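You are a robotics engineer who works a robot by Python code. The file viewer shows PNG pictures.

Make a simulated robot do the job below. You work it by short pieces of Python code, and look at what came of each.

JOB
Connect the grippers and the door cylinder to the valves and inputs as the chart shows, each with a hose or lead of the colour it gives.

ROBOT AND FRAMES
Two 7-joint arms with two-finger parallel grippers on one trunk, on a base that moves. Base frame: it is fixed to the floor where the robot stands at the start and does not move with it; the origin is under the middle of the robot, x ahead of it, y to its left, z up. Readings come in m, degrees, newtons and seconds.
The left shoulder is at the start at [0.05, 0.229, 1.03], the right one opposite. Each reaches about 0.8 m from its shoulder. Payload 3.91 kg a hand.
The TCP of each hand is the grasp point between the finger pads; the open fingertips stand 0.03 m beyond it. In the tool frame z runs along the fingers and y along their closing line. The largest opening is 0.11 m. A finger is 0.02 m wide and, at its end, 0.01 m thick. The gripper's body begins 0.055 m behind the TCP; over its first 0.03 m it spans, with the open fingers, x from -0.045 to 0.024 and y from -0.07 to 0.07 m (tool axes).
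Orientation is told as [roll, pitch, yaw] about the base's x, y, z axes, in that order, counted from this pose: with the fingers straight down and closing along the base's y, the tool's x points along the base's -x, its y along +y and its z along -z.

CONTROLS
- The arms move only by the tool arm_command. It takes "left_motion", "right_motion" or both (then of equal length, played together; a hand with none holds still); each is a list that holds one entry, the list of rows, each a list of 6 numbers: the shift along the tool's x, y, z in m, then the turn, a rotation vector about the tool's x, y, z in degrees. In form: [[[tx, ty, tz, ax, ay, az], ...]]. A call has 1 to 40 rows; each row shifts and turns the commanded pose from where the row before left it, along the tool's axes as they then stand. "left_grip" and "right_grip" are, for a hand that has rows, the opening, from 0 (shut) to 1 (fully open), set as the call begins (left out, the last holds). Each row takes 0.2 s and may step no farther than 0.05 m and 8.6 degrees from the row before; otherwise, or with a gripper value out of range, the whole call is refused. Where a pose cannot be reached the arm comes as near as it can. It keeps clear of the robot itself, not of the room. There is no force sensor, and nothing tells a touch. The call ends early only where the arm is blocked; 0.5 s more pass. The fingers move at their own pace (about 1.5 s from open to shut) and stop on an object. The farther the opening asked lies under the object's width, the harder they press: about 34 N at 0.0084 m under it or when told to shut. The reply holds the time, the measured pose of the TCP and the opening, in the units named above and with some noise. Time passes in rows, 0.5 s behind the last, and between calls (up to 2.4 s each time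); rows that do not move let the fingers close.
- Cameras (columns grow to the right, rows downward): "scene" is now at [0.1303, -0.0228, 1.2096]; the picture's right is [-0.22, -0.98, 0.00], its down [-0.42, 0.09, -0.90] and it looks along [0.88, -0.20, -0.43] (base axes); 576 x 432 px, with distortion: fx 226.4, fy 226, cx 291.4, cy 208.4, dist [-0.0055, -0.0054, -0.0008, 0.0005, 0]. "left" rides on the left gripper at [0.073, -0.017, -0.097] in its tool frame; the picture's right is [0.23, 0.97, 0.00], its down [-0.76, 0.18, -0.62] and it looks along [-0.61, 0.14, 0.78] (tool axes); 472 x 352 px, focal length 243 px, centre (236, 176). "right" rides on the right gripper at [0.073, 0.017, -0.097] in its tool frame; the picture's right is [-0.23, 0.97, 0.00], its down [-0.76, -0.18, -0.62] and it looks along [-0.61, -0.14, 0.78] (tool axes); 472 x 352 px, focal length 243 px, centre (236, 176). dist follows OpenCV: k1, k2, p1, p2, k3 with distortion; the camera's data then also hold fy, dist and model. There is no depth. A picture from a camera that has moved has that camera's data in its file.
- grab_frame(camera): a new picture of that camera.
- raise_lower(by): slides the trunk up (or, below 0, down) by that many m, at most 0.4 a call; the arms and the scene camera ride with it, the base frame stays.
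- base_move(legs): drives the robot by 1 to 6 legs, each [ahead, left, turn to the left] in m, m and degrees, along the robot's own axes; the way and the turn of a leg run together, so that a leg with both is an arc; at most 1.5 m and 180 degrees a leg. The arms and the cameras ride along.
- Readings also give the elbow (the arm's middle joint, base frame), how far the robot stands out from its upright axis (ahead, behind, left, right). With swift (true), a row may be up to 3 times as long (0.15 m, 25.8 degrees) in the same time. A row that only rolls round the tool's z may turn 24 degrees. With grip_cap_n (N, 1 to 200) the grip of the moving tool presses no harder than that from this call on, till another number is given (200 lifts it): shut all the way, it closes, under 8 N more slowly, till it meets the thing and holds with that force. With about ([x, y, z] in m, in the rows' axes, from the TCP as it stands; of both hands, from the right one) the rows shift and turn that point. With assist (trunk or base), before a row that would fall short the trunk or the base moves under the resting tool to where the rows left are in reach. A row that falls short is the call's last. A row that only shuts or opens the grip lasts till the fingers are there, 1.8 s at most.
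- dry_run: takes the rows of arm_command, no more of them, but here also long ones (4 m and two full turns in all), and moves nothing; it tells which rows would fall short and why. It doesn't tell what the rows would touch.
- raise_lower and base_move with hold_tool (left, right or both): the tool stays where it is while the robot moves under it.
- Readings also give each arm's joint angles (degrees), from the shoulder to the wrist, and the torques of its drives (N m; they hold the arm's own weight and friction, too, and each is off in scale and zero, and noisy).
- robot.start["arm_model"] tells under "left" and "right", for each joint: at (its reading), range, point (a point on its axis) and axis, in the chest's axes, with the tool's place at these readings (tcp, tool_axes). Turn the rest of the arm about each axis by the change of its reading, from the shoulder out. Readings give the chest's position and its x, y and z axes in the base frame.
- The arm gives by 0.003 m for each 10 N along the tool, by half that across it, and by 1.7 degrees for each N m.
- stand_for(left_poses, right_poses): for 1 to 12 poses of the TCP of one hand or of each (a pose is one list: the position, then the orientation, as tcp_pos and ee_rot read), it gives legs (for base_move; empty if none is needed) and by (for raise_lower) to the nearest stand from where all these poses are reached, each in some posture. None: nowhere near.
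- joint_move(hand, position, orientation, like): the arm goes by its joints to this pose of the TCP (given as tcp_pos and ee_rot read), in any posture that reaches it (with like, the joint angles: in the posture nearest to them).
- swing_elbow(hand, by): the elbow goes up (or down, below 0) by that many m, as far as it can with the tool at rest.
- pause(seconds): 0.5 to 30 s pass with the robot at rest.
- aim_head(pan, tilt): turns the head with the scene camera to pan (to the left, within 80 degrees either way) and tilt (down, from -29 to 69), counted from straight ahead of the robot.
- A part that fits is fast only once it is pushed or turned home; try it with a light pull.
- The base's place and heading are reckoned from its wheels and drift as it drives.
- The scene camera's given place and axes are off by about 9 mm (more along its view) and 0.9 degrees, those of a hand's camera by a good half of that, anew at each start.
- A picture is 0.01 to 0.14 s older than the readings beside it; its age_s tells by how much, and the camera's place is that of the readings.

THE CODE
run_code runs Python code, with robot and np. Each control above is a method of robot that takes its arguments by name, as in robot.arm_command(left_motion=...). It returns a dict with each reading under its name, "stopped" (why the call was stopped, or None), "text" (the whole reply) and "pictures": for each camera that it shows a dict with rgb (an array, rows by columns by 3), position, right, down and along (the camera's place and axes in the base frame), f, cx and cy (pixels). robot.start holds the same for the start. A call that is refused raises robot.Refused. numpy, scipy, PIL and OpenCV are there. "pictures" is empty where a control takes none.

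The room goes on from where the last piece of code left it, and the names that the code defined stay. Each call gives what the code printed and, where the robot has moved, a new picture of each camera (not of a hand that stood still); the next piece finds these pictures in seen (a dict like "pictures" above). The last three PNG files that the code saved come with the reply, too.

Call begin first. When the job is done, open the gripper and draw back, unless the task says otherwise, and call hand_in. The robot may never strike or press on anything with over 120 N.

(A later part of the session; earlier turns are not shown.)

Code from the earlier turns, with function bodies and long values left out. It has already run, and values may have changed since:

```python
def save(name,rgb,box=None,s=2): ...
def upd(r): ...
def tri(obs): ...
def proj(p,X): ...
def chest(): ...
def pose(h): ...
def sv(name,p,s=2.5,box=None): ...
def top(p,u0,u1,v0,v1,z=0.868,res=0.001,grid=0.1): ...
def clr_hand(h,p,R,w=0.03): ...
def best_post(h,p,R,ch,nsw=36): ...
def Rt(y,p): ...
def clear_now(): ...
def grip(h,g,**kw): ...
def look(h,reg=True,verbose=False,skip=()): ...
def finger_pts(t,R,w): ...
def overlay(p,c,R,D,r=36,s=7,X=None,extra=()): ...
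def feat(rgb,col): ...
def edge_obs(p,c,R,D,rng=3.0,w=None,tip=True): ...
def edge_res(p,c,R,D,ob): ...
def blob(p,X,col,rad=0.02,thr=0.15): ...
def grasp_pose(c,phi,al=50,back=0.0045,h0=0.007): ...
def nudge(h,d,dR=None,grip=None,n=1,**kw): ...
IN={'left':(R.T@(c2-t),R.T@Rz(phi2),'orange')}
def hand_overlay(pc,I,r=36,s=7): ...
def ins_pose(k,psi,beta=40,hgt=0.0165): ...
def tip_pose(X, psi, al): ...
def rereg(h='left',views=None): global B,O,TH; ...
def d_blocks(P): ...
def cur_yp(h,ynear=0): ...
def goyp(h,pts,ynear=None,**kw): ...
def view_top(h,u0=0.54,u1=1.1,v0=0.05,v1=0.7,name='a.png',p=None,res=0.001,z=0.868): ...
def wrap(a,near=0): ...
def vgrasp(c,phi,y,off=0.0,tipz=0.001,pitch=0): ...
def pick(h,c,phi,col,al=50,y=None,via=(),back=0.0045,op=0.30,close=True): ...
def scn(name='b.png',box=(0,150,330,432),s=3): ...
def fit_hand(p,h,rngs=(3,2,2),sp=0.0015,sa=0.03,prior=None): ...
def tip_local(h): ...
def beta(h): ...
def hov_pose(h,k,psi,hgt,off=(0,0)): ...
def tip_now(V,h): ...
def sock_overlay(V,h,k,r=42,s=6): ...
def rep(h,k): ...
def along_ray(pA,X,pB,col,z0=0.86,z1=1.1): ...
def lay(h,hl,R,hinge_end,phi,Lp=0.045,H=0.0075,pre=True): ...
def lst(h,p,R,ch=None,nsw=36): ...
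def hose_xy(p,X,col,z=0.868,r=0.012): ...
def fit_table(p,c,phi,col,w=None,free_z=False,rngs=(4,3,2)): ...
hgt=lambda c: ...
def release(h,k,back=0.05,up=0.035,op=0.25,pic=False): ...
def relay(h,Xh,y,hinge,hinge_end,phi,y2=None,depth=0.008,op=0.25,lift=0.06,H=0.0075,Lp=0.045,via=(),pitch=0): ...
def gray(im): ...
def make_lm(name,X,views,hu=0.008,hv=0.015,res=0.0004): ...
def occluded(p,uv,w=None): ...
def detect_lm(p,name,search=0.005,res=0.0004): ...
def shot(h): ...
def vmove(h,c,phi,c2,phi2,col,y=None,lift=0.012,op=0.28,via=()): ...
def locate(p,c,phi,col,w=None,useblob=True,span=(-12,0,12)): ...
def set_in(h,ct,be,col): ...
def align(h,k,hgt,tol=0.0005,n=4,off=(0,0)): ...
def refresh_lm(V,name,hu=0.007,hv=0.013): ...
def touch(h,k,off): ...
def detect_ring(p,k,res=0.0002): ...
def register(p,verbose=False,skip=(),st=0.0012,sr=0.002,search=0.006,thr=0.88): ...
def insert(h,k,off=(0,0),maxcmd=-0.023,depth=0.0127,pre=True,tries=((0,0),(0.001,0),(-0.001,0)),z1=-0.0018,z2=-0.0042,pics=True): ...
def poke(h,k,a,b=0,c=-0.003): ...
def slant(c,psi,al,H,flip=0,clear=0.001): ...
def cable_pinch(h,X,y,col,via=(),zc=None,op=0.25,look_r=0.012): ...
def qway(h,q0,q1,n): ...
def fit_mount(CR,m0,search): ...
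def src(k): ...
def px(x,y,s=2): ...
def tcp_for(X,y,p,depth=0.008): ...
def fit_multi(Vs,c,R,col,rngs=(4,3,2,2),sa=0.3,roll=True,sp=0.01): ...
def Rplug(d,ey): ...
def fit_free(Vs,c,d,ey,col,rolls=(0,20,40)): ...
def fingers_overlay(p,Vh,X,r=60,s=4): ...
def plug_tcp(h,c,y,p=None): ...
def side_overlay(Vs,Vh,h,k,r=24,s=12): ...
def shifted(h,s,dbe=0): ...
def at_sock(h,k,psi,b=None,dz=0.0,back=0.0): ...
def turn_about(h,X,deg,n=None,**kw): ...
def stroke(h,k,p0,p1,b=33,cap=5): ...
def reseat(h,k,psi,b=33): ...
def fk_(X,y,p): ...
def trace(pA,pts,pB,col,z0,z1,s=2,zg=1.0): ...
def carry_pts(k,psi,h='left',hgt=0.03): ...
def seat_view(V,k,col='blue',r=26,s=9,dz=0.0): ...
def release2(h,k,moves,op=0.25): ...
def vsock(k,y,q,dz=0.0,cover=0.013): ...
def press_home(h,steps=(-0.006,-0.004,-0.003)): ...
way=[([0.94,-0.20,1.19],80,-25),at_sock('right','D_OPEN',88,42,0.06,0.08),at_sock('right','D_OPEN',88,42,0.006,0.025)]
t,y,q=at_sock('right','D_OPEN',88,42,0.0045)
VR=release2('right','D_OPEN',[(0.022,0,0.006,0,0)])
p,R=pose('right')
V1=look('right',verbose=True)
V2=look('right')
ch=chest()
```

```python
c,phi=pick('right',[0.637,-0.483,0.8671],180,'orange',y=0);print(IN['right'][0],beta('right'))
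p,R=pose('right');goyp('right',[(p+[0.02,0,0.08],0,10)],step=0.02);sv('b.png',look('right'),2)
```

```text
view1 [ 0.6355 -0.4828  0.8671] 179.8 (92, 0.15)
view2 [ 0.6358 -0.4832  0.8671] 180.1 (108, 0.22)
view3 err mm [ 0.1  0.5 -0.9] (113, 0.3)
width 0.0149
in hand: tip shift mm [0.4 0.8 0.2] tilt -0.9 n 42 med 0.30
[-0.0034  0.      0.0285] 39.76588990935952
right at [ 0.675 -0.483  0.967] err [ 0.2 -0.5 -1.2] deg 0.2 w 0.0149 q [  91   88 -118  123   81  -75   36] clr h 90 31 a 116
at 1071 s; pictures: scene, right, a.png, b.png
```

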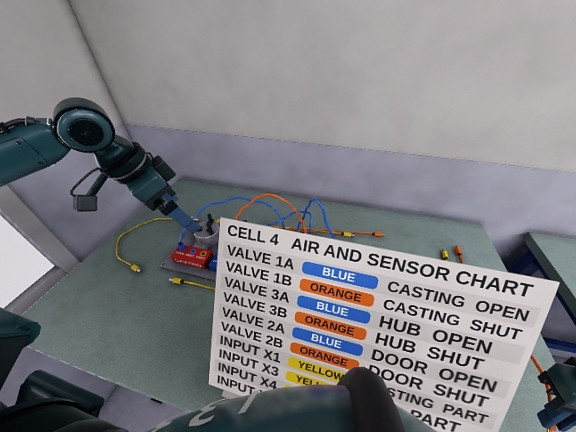

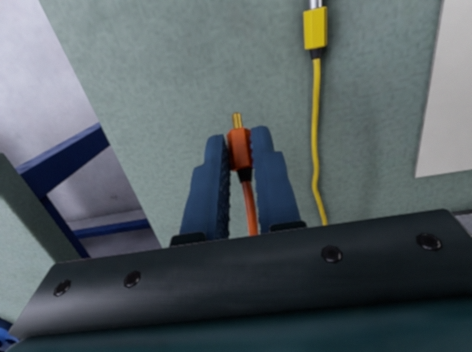

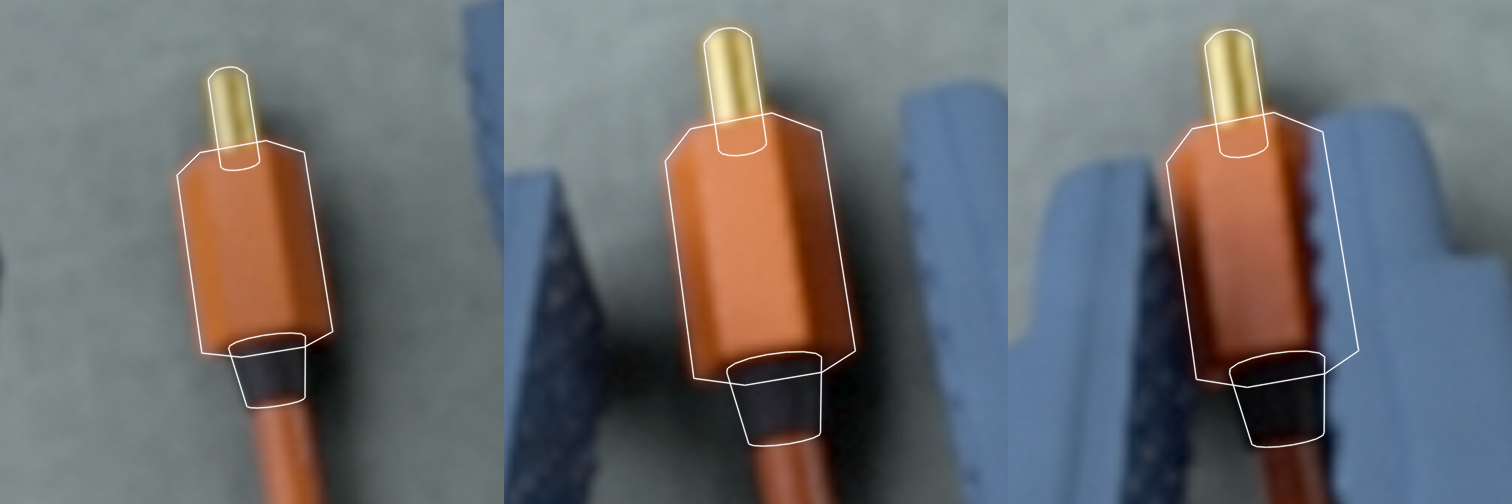

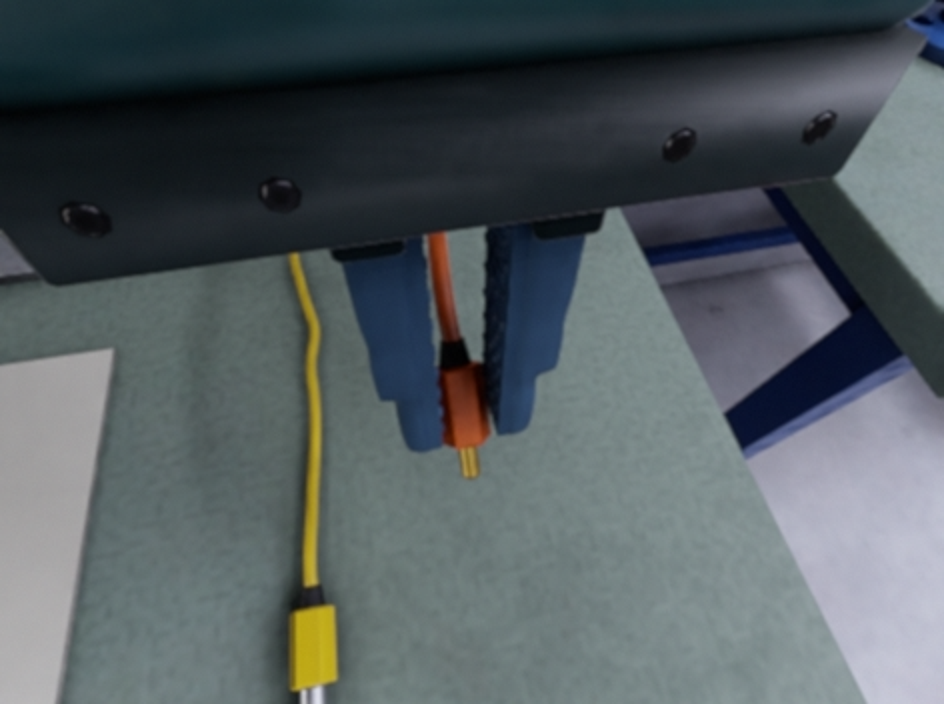

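```python
goyp('right',[([0.74,-0.49,1.02],15,-20),([0.80,-0.47,1.02],35,-40)],step=0.025);clear_now()
upd(robot.aim_head(pan=-25,tilt=40));scn('b.png',(150,120,520,380),3);sv('a.png',look('right'),1.5)
```

```text
right at [ 0.798 -0.469  1.021] err [-2.  1.  1.] deg 0.2 w 0.0149 q [  92   96 -115  119   92  -31  -20] clr h 90 106 a 117
left: hand-chart 93 hand-blocks 215 arm 184 self 211 el [0.5  0.44 1.28] | right: hand-chart 113 hand-blocks 151 arm 172 self 212 el [ 0.44 -0.63  1.27] |
at 1075 s; pictures: scene, right, b.png, a.png
```

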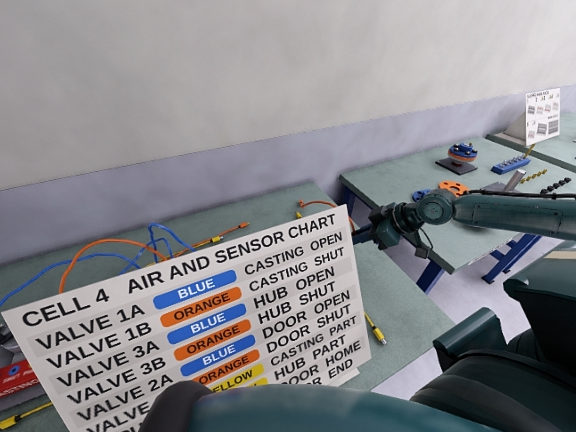

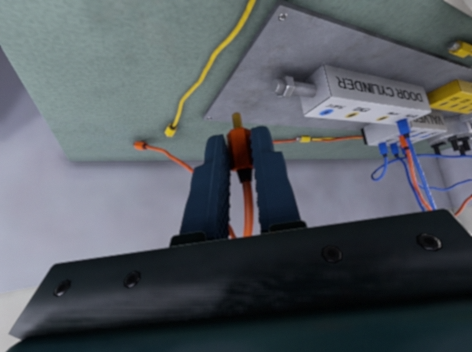

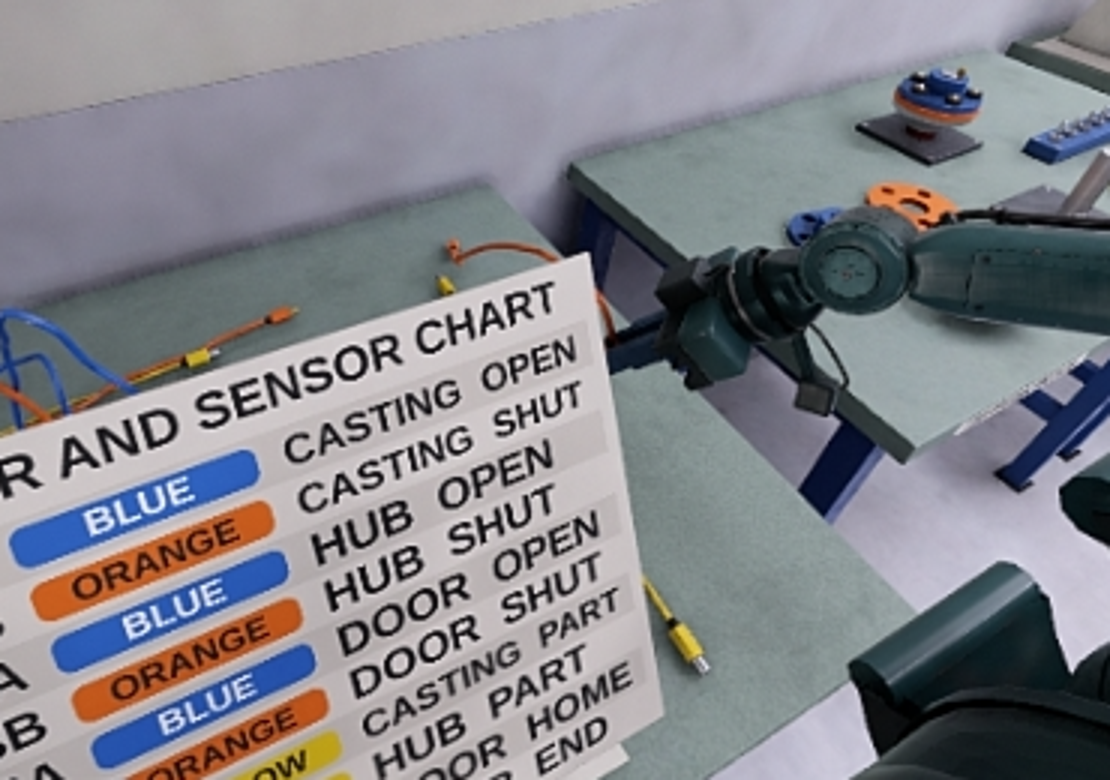

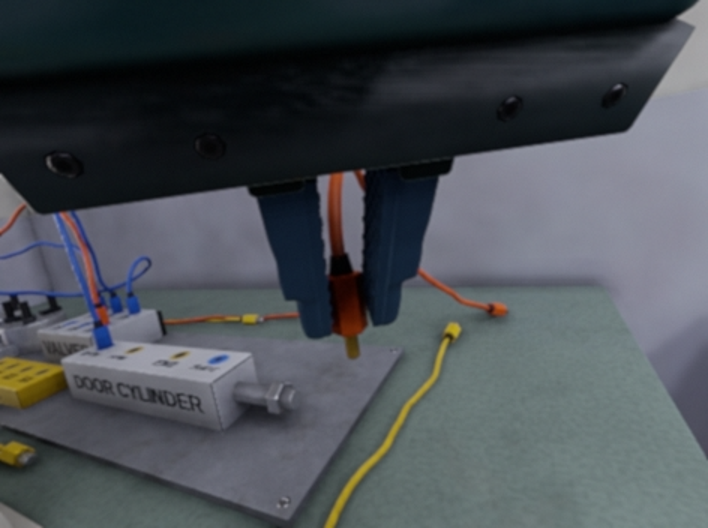

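```python
upd(robot.aim_head(pan=-5,tilt=40))
pts=[([0.87,-0.37,1.0],60,-40),carry_pts('D_SHUT',70,'right')]
goyp('right',pts+[carry_pts('D_SHUT',70,'right',-0.013)],test=True)
goyp('right',pts,step=0.025);clear_now()
VR=look('right',verbose=True);sv('a.png',VR,2)
```

```text
check: rows 9 hand-chart 70 hand-blocks 20 arm 102 self 168 ikerr 0.0 qend [  79.   53. -111.   91.  120.  -30.  -56.]
every row is in reach
right at [ 0.897 -0.29   0.986] err [-0.1 -0.5 -1.2] deg 0.3 w 0.0149 q [  87   55 -114   96  120  -32  -52] clr h 70 63 a 102
left: hand-chart 93 hand-blocks 215 arm 184 self 212 el [0.49 0.44 1.29] | right: hand-chart 71 hand-blocks 62 arm 102 self 171 el [ 0.64 -0.57  1.27] | 
reg X3:0.06 D_HOME:0.13 D_END:0.24 D_SHUT:0.06 LD_OPEN:0.20 LD_HOME:0.26 LD_END:0.23 LD_SHUT:0.79 dt mm [ 1.5 -1.5  0.1] dr [-0.02 -0.01  0.03]
at 1079 s; pictures: scene, right, a.png
```

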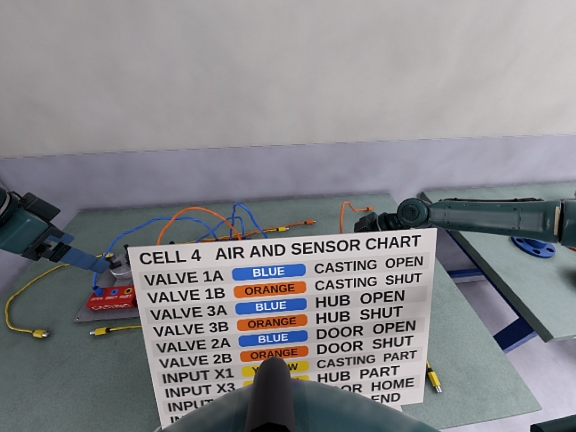

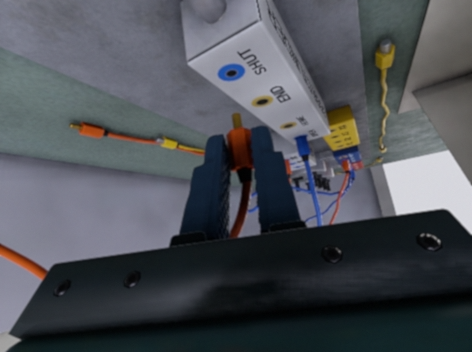

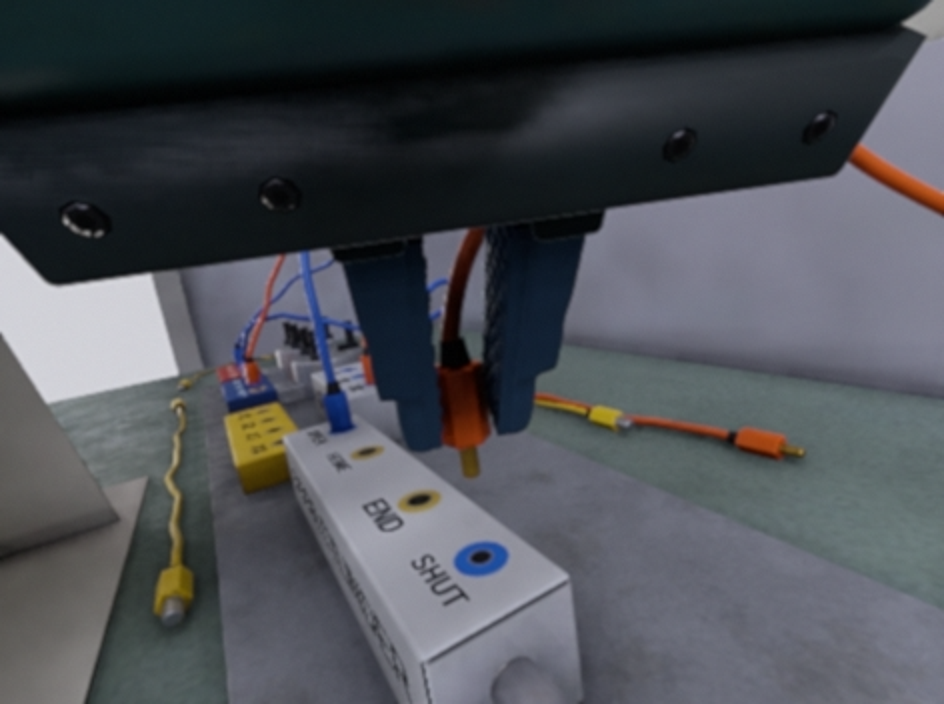

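```python
def fix_lat(h,n=3):
    ys=[fit_hand(look(h,False),h)[0][0][1] for i in range(n)];ct=IN[h][0].copy();ct[1]=np.mean(ys);IN[h]=(ct,IN[h][1],IN[h][2]);print('lat',np.round(np.array(ys)*1e3,2))
fix_lat('right')
for nme in('LD_SHUT','LD_END'): refresh_lm(VR,nme)
insert('right','D_SHUT',tries=((0,0),(-0.001,0),(0.001,0)));clear_now()
```

```text
in hand: tip shift mm [0.2 0.4 1.1] tilt 2.4 n 41 med 0.32
in hand: tip shift mm [0.2 0.4 1. ] tilt 2.3 n 43 med 0.32
in hand: tip shift mm [0.4 0.4 0.8] tilt 2.4 n 41 med 0.31
lat [0.36 0.39 0.38]
 al 7 [ -1.1   0.7 -13.9]; al 6 [-1.4 -0.3 -0. ];
 al 6 [ -1.4  -0.3 -12. ]; al 5 [-0.9 -0.   0.3]; al 5 [-1.   0.1  0.1]; al 5 [-0.1 -0.5  0.5];
  cmd -4.0 tip [ 0.3  0.7 -2. ] n 4 tq 11.13
  cmd -9.0 tip [ 0.4  0.8 -5.9] n 3 tq 9.5
  cmd -17.0 tip [  0.2   0.1 -11. ] n 2 tq 8.2
  cmd -20.0 tip [  0.4   0.8 -11.4] n 0 tq 6.4
  cmd -23.0 tip [  0.5   1.2 -11.2] n 0 tq 4.48
  cmd -8.2 tip [  0.4   0.7 -11.8] n 1 tq 15.12
D_SHUT ('orange', -11.2, -11.8)
Traceback (most recent call last):
  File "code197", line 6, in <module>
    insert('right','D_SHUT',tries=((0,0),(-0.001,0),(0.001,0)));clear_now()
    ~~~~~~^^^^^^^^^^^^^^^^^^^^^^^^^^^^^^^^^^^^^^^^^^^^^^^^^^^^^
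  File "code90", line 58, in insert
    if zs>-depth+0.0014 or e[2]-zs>0.0012: raise Stop('not seated')
                                           ^^^^^^^^^^^^^^^^^^^^^^^^
Stop: not seated
at 1087 s; pictures: scene, right, a.png
```

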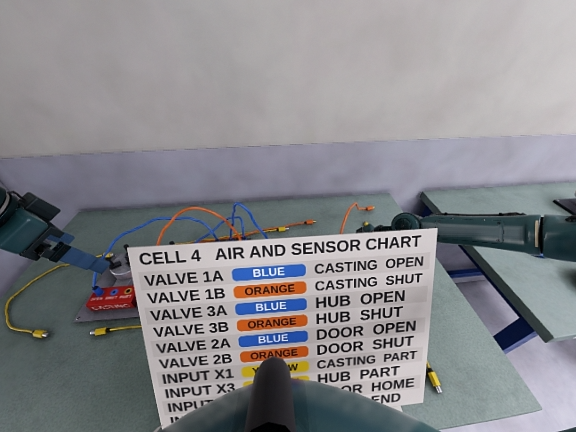

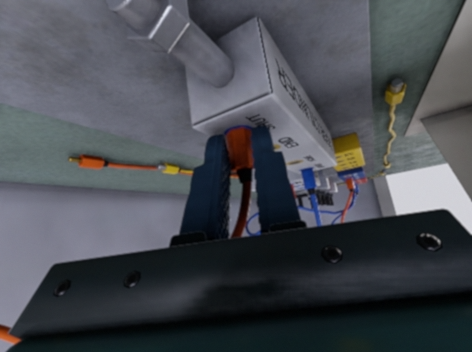

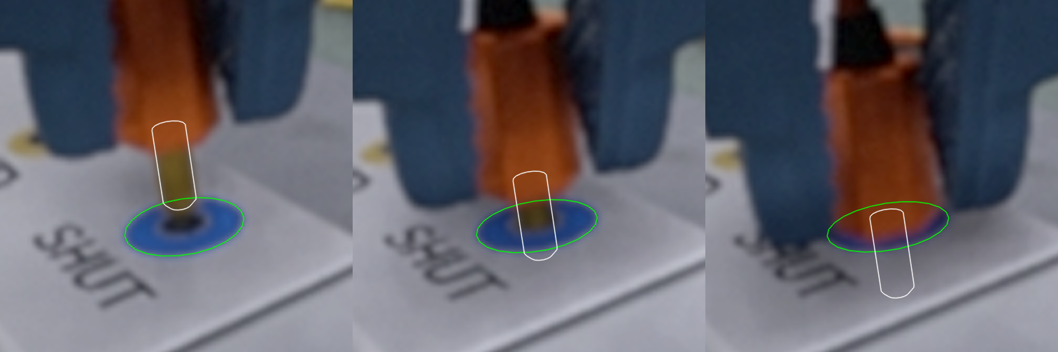

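```python
VR=release2('right','D_SHUT',[(0.02,0,0.012,0,0),(0.04,0,0.03,0,0)])
VR=look('right',verbose=True);save('a.png',np.hstack([seat_view(VR,'D_SHUT',r=32,s=8),seat_view(VR,'D_OPEN',r=16,s=16)]),None,1);sv('b.png',VR,2)
```

```text
left: hand-chart 92 hand-blocks 215 arm 183 self 213 el [0.49 0.44 1.29] | right: hand-chart 78 hand-blocks 56 arm 124 self 183 el [ 0.61 -0.59  1.26] |
at 1089 s; pictures: scene, right, a.png, b.png
```

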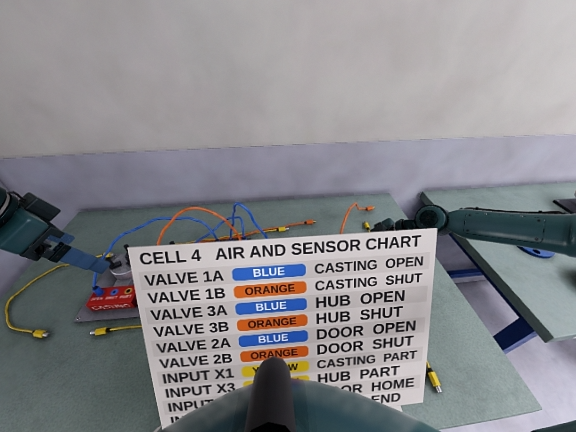

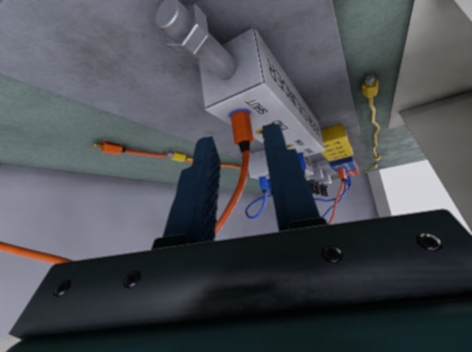

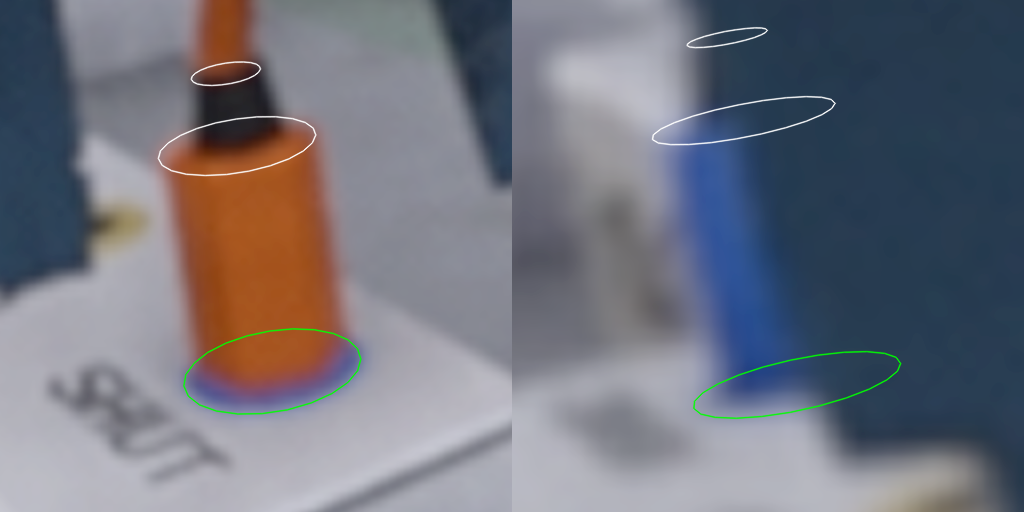

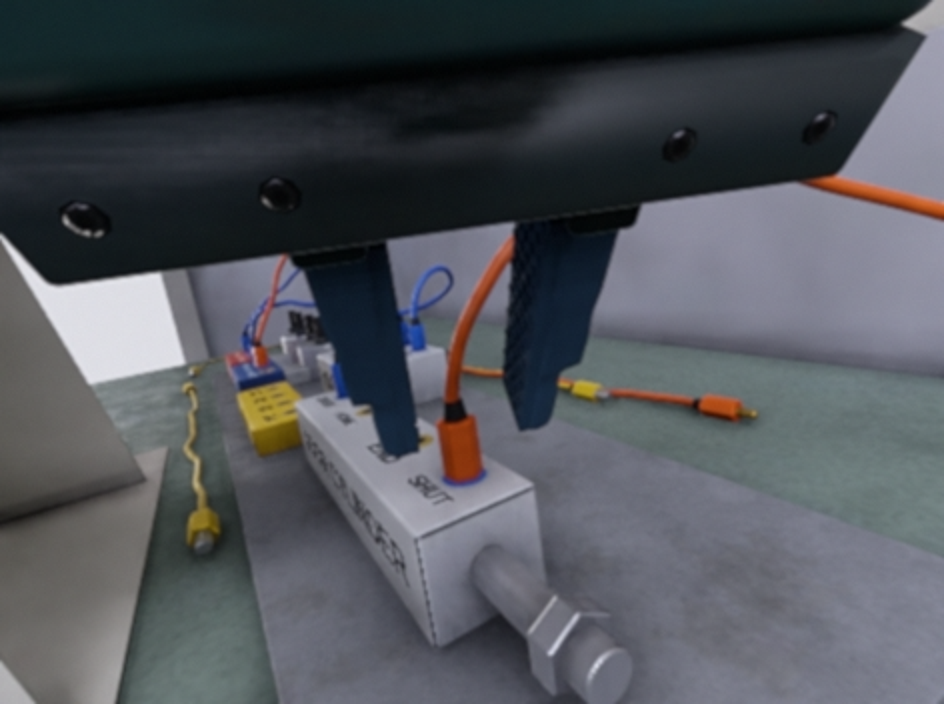

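```python
p,R=pose('right')
goyp('right',[(p+[-0.03,-0.035,0.01],60,-35),([0.84,-0.42,1.08],30,-20),([0.96,-0.50,1.13],0,-15)],step=0.025,grip=1,quiet=True)
VA=look('right',verbose=True);sv('a.png',VA,2)
goyp('right',[([1.05,-0.44,1.10],-40,-25)],step=0.025);clear_now()
VB=look('right',verbose=True);sv('b.png',VB,2)
```

```text
right at [ 1.05  -0.441  1.1  ] err [-0.4 -0.5  0.4] deg 0.3 w 0.11 q [ 103   35 -118   63   85  -67   71] clr h 163 176 a 124
left: hand-chart 92 hand-blocks 215 arm 183 self 213 el [0.49 0.44 1.29] | right: hand-chart 207 hand-blocks 177 arm 122 self 129 el [ 0.71 -0.49  1.33] |
at 1095 s; pictures: scene, right, a.png, b.png
```

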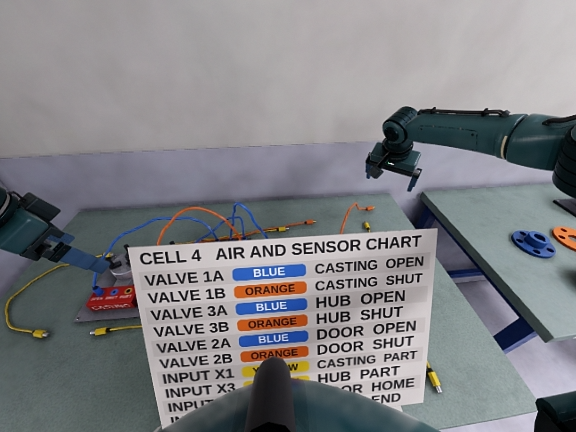

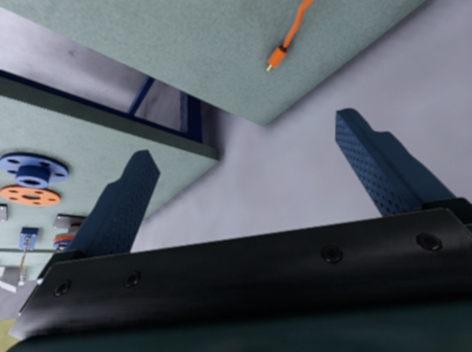

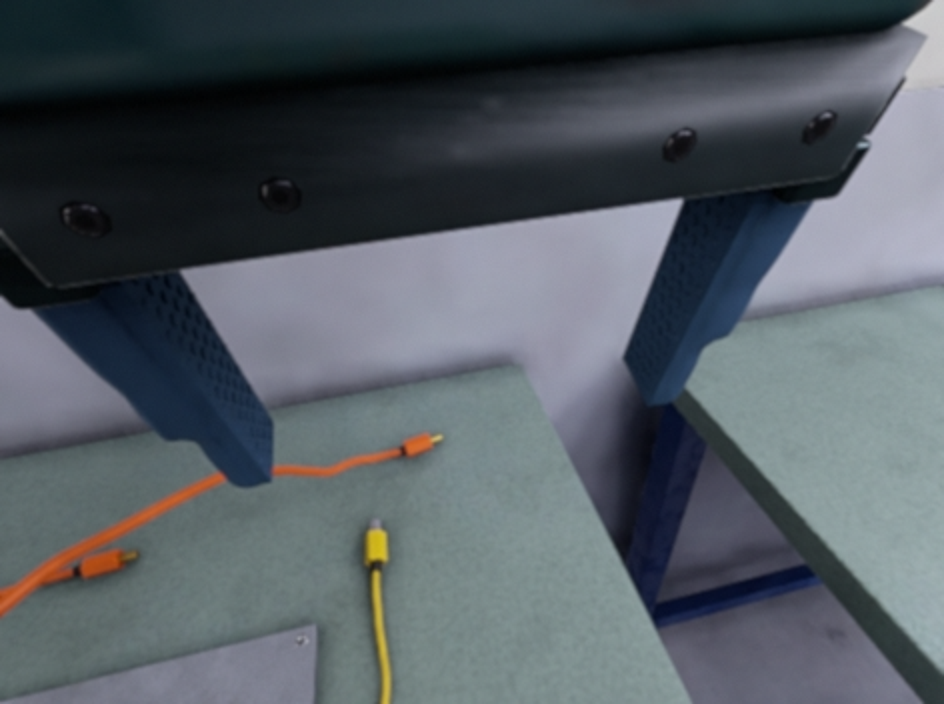

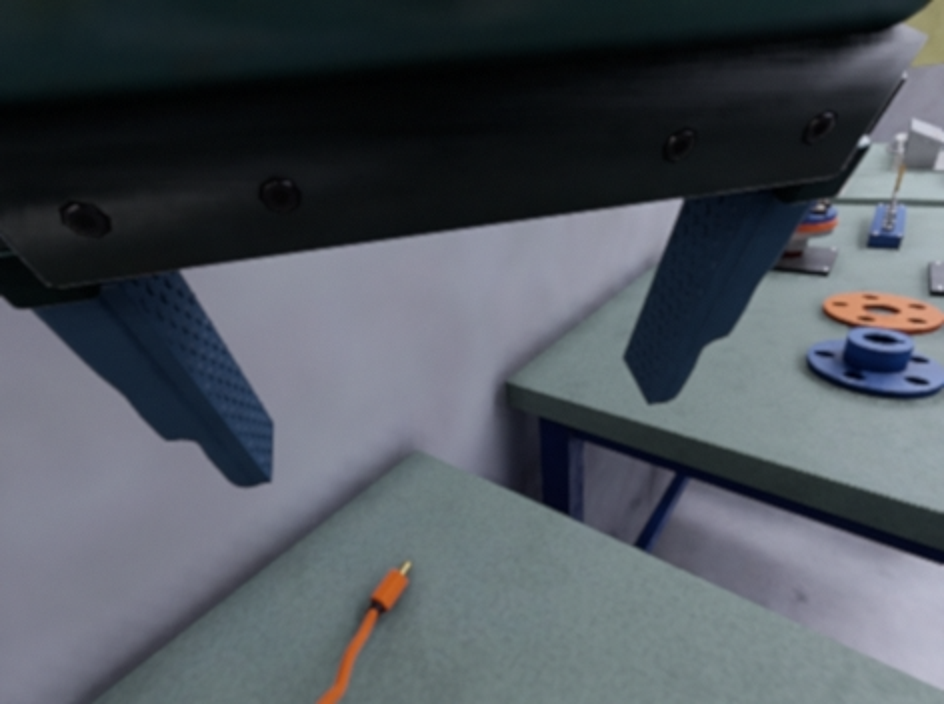

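```python
print(tri([(VA,*px(417,445)),(VB,*px(390,590))]),tri([(VA,*px(402,452)),(VB,*px(374,610))]))
trace(VB,[(368,625),(358,645),(348,665),(340,685),(328,700)],VA,'orange',0.86,0.99,zg=0.89)
ch=chest()
for y,q in ((-55,-30),(-55,-45),(-40,-40),(125,30),(125,45)):
    t=tcp_for([1.14,-0.47,0.88],y,q);b=best_post('right',t,Rt(y,q),ch);print(y,q,None if b is None else (np.round(b[1:4],3),np.round(b[4])))
```

```text
(array([ 1.1798, -0.4813,  0.8725]), array([0.0002, 0.0002])) (array([ 1.1809, -0.4668,  0.8668]), array([0.0007, 0.0007]))
(368, 625) [(array([ 1.1699, -0.4545,  0.8767]), 36)]
(358, 645) [(array([ 1.1527, -0.4372,  0.895 ]), 39)]
(348, 665) [(array([ 1.1411, -0.4239,  0.9062]), 20)]
(340, 685) [(array([ 1.1334, -0.4142,  0.911 ]), 27)]
(328, 700) [(array([ 1.1269, -0.4047,  0.92  ]), 67)]
-55 -30 None
-55 -45 None
-40 -40 None
125 30 None
125 45 None
at 1095 s; pictures: none, as the robot has not moved
```

```python
goyp('right',[([0.97,-0.44,1.10],30,-18)],step=0.03,quiet=True)
VB=look('right',verbose=True);sv('b.png',VB,2)
trace(VA,[(215,483),(180,498),(140,520),(100,542),(60,562),(20,592)],VB,'orange',0.90,1.06,zg=0.97)
```

```text
(215, 483) [(array([ 1.0521, -0.3771,  1.007 ]), 85)]
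(180, 498) [(array([ 1.0515, -0.358 ,  1.0017]), 90)]
(140, 520) [(array([ 1.0349, -0.3473,  1.01  ]), 91)]
(100, 542) [(array([ 1.0171, -0.3415,  1.0212]), 90)]
(60, 562) [(array([ 1.011 , -0.3282,  1.0212]), 82)]
(20, 592) []
at 1097 s; pictures: scene, right, b.png
```

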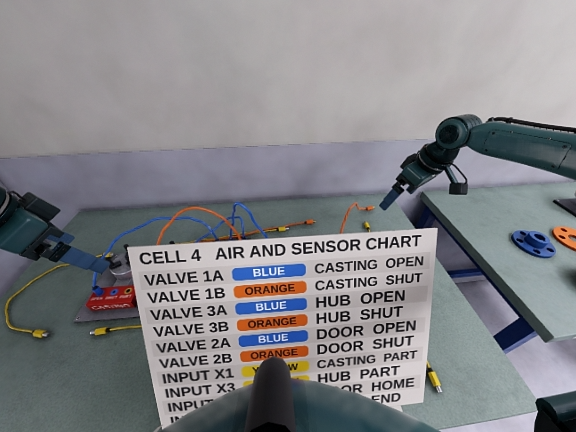

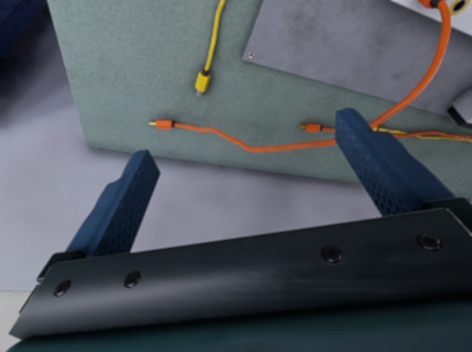

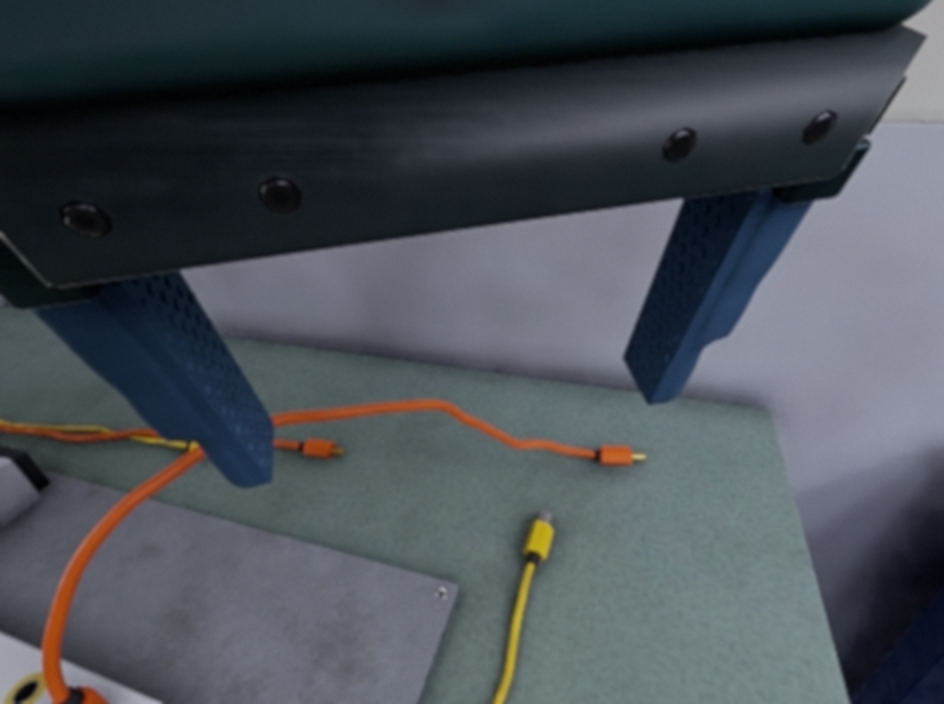

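```python
d=0.02
X=np.array([1.045,-0.356,0.997])
sw=[fk_([1.03,-0.375,1.05],-45,-15),fk_([0.96,-0.42,1.07],-70,-15),fk_([0.88,-0.42,1.06],-98,-15),fk_([0.825,-0.395,1.03],-118,-15),fk_([0.815,-0.39,0.995],-120,-15)]
goyp('right',[fk_(X+[0,0,0.07],-35,-12),fk_(X,-35,-12)]+sw,test=True)
goyp('right',[fk_(X+[0,0,0.05],-35,-12)],grip=0.45,step=0.025,quiet=True)
VC=look('right');sv('a.png',VC,2)
for Y in ([1.03,-0.345,1.0],X,[1.06,-0.37,0.99]): print(np.round((np.array([472,352])-proj(VC,Y))*2))
```

```text
check: rows 28 hand-chart 61 hand-blocks 102 arm 50 self 104 ikerr 3.1 qend [ 112.   43. -139.  105.   98.  -69.  172.]
every row is in reach
[484. 537.]
[472. 490.]
[469. 454.]
at 1100 s; pictures: scene, right, a.png
```

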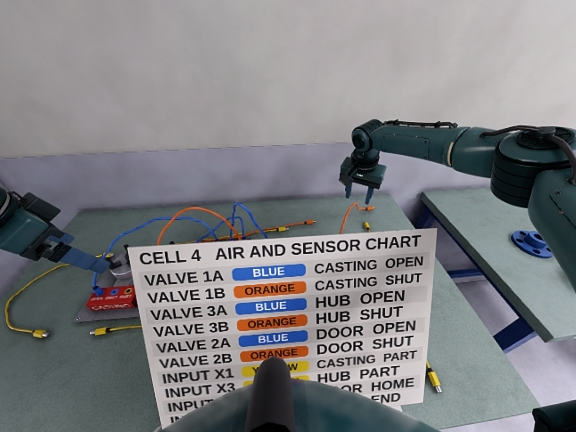

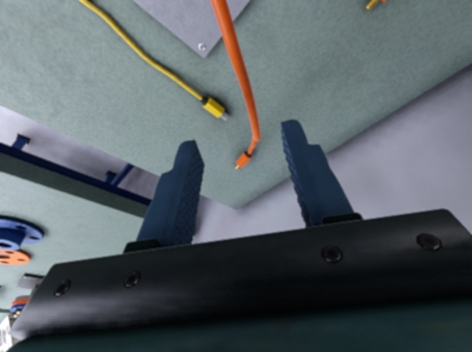

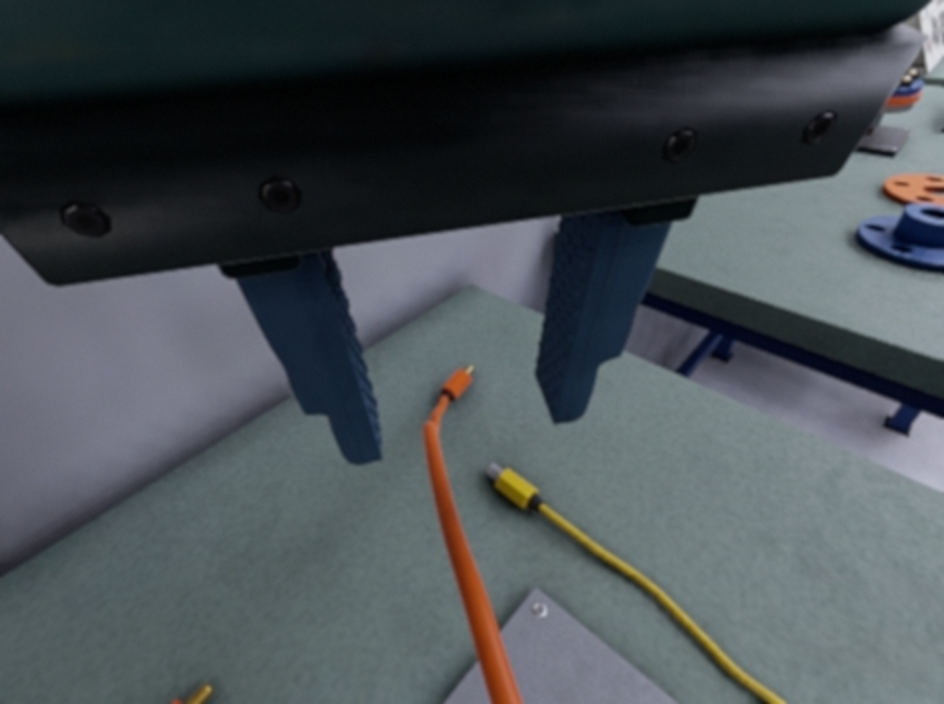

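```python
trace(VC,[(431,432),(435,460),(443,490),(455,540),(470,590),(487,640),(503,690)],VB,'orange',0.90,1.06,zg=0.97)
```

```text
(431, 432) [(array([ 1.11  , -0.3929,  0.9452]), 160)]
(435, 460) [(array([ 1.067 , -0.3595,  0.991 ]), 17)]
(443, 490) [(array([ 1.0512, -0.3488,  0.9992]), 14)]
(455, 540) [(array([ 1.0322, -0.3355,  1.0085]), 15)]
(470, 590) [(array([ 1.0259, -0.3337,  0.9905]), 31), (array([ 1.0171, -0.3257,  1.0165]), 13)]
(487, 640) [(array([ 1.0097, -0.323 ,  1.0055]), 7)]
(503, 690) []
at 1100 s; pictures: none, as the robot has not moved
```

```python
d=0.012;X=np.array([1.051,-0.349,0.999])
goyp('right',[fk_(X+[0,0,0.03],-35,-10),fk_(X,-35,-10)],grip=0.35,step=0.02,quiet=True);w=grip('right',0);print(w)
if 0.003<w<0.008:
    goyp('right',[fk_([1.03,-0.37,1.07],-45,-22),fk_([0.96,-0.41,1.09],-70,-25),fk_([0.88,-0.41,1.08],-98,-25),fk_([0.82,-0.385,1.06],-116,-22)],step=0.015,ang=5);clear_now()
upd(robot.aim_head(pan=-30,tilt=42));scn('b.png',(200,130,520,380),3);sv('a.png',look('right'),1.5)
```

```text
0.0052
right at [ 0.825 -0.377  1.076] err [ 1.8  2.2 -1.1] deg 0.1 w 0.0052 q [ 111   43 -124  104   97  -90  171] clr h 39 159 a 69
left: hand-chart 91 hand-blocks 215 arm 182 self 211 el [0.5  0.44 1.28] | right: hand-chart 40 hand-blocks 168 arm 65 self 148 el [ 0.68 -0.53  1.36] |
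at 1109 s; pictures: scene, right, b.png, a.png
```

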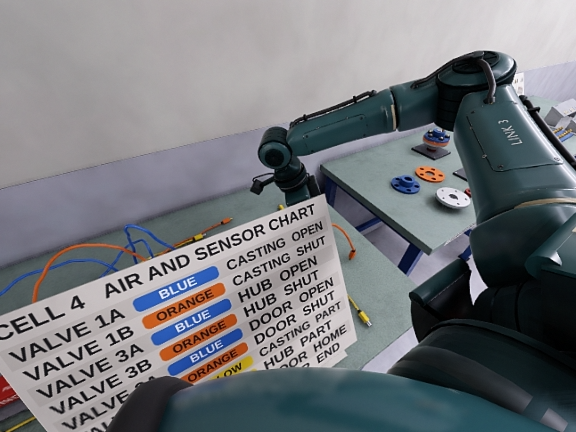

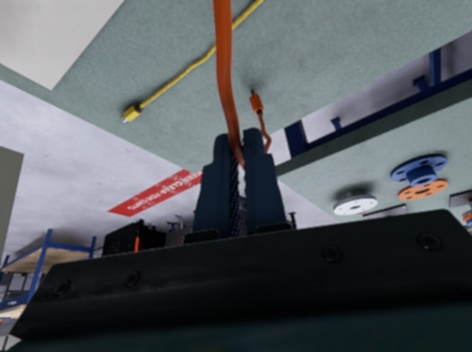

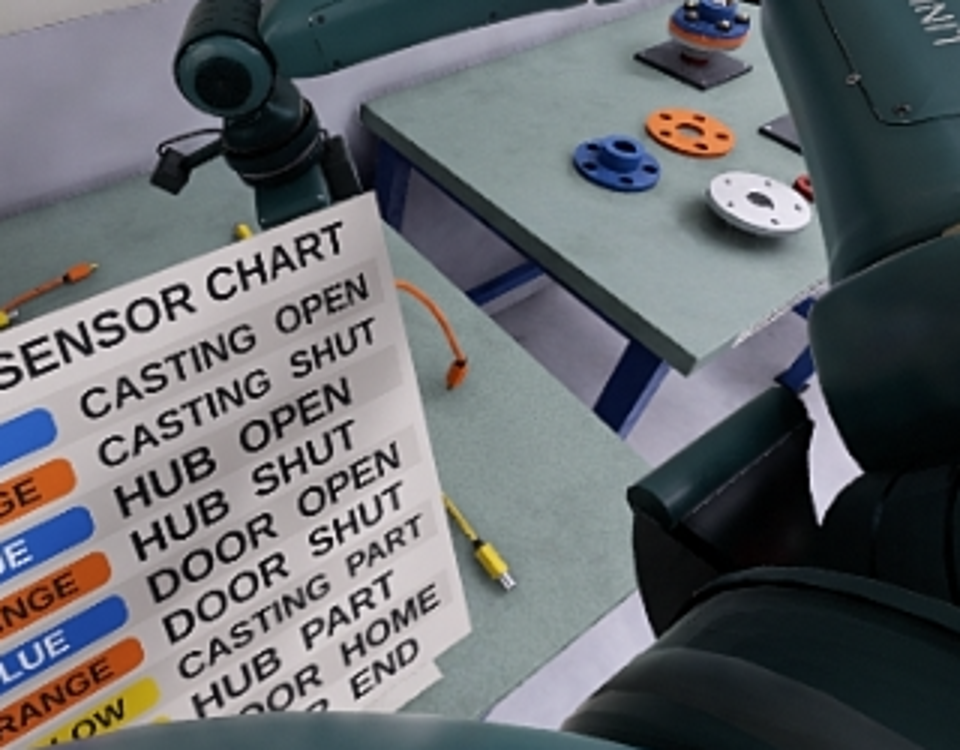

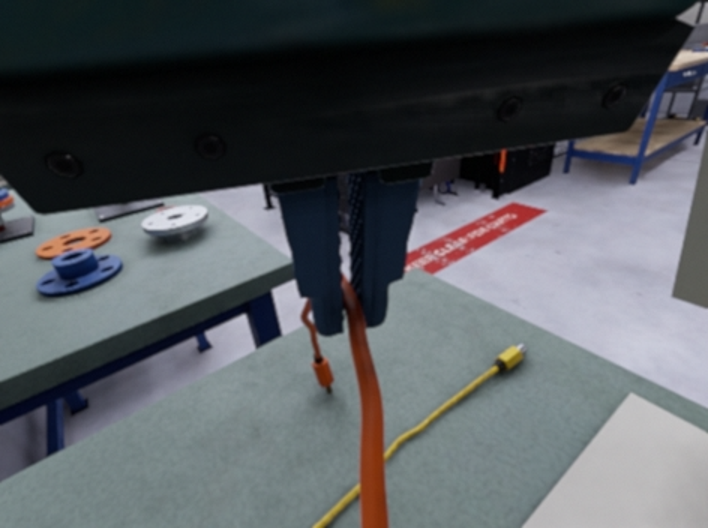

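```python
goyp('right',[fk_([0.815,-0.39,1.02],-116,-15),fk_([0.815,-0.385,0.995],-116,-10)],step=0.01,ang=4);clear_now()
grip('right',0.35);p,R=pose('right')
goyp('right',[(p-0.07*R[:,2],-116,-8),([0.80,-0.45,1.10],-100,0)],step=0.02,quiet=True)
VA=look('right');sv('a.png',VA,2)
goyp('right',[([0.74,-0.50,1.04],-30,5)],step=0.03,grip=0.6,quiet=True)
VB=look('right');sv('b.png',VB,2)
```

```text
right at [ 0.814 -0.382  1.015] err [-2.2  0.3  1.8] deg 0.3 w 0.0052 q [ 104   52 -124  108   89  -76  170] clr h 46 110 a 46
left: hand-chart 92 hand-blocks 216 arm 183 self 213 el [0.5  0.44 1.28] | right: hand-chart 50 hand-blocks 115 arm 44 self 167 el [ 0.65 -0.56  1.32] |
at 1117 s; pictures: scene, right, a.png, b.png
```

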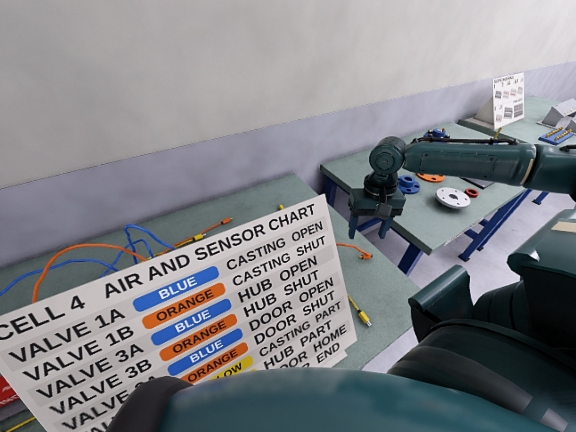

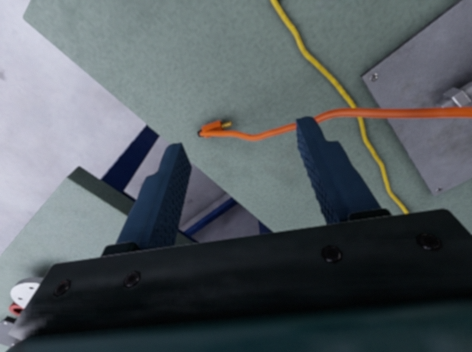

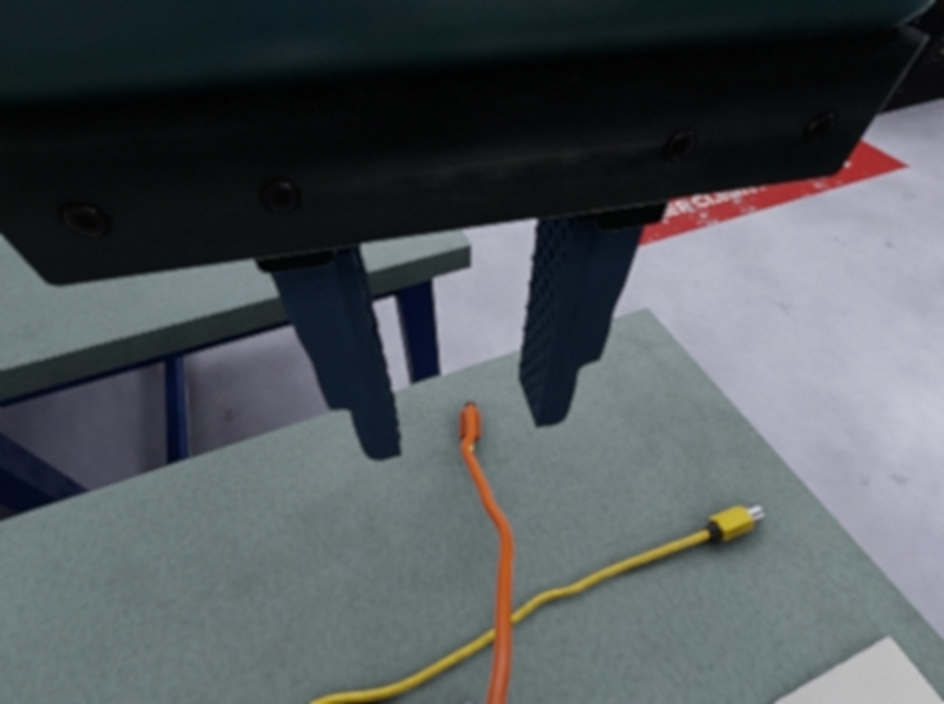

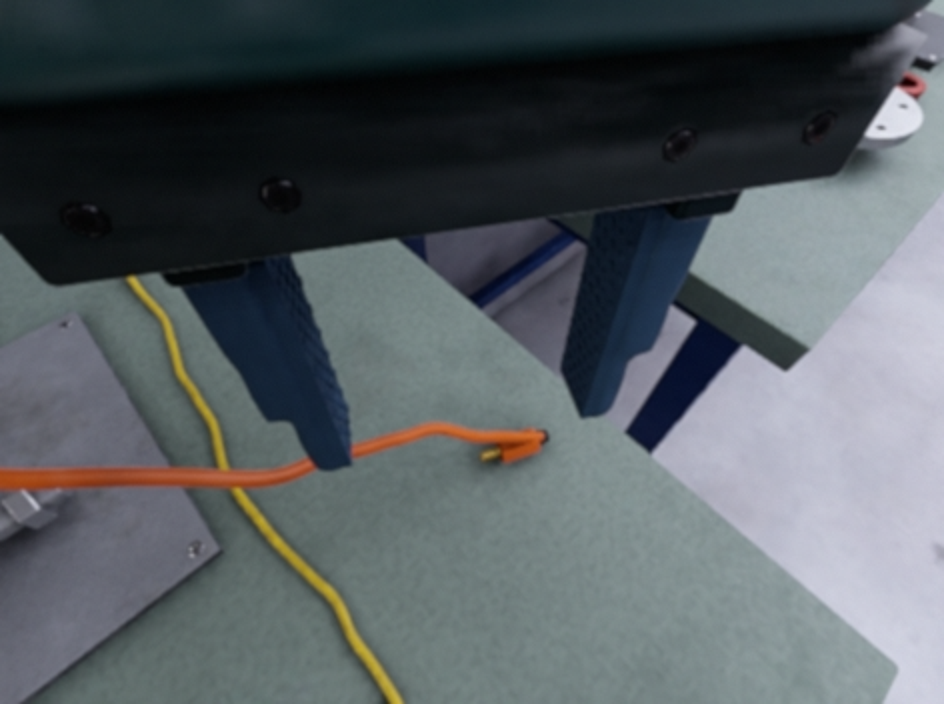

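```python
print(tri([(VA,*px(471,405)),(VB,*px(545,436))]))
trace(VB,[(510,437),(475,436),(440,429),(405,436),(370,447),(290,473)],VA,'orange',0.86,1.03,zg=0.9)
```

```text
(array([ 0.7497, -0.573 ,  0.867 ]), array([0.0002, 0.0002]))
(510, 437) [(array([ 0.76  , -0.5513,  0.8805]), 67)]
(475, 436) [(array([ 0.7672, -0.5297,  0.9025]), 49)]
(440, 429) [(array([ 0.7774, -0.5146,  0.9167]), 12)]
(405, 436) [(array([ 0.7803, -0.4962,  0.931 ]), 11)]
(370, 447) [(array([ 0.7821, -0.4795,  0.9415]), 11)]
(290, 473) [(array([ 0.7847, -0.448 ,  0.962 ]), 11)]
at 1117 s; pictures: none, as the robot has not moved
```

```python
d=0.009;X=np.array([0.764,-0.538,0.8945])
appr=[([0.76,-0.54,1.0],-112,15),fk_(X+[0,0,0.035],-112,15)]
carry=[fk_([0.78,-0.50,1.0],-105,5),fk_([0.85,-0.43,1.16],-50,-15),fk_([0.90,-0.33,1.22],20,-25),fk_([0.87,-0.17,1.20],70,-32),fk_([0.85,-0.06,1.14],80,-35),fk_([0.85,-0.005,1.085],80,-35)]
goyp('right',appr+[fk_(X,-112,15)]+carry,test=True)
goyp('right',appr,grip=0.25,step=0.025,quiet=True)
V=look('right');print(np.round((np.array([472,352])-proj(V,X))*2));sv('a.png',V,2)
```

```text
check: rows 54 hand-chart 19 hand-blocks 45 arm 41 self 93 ikerr 0.2 qend [  96.   19. -102.   98.   95.  -45.   -2.]
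every row is in reach
[467. 425.]
at 1120 s; pictures: scene, right, a.png
```

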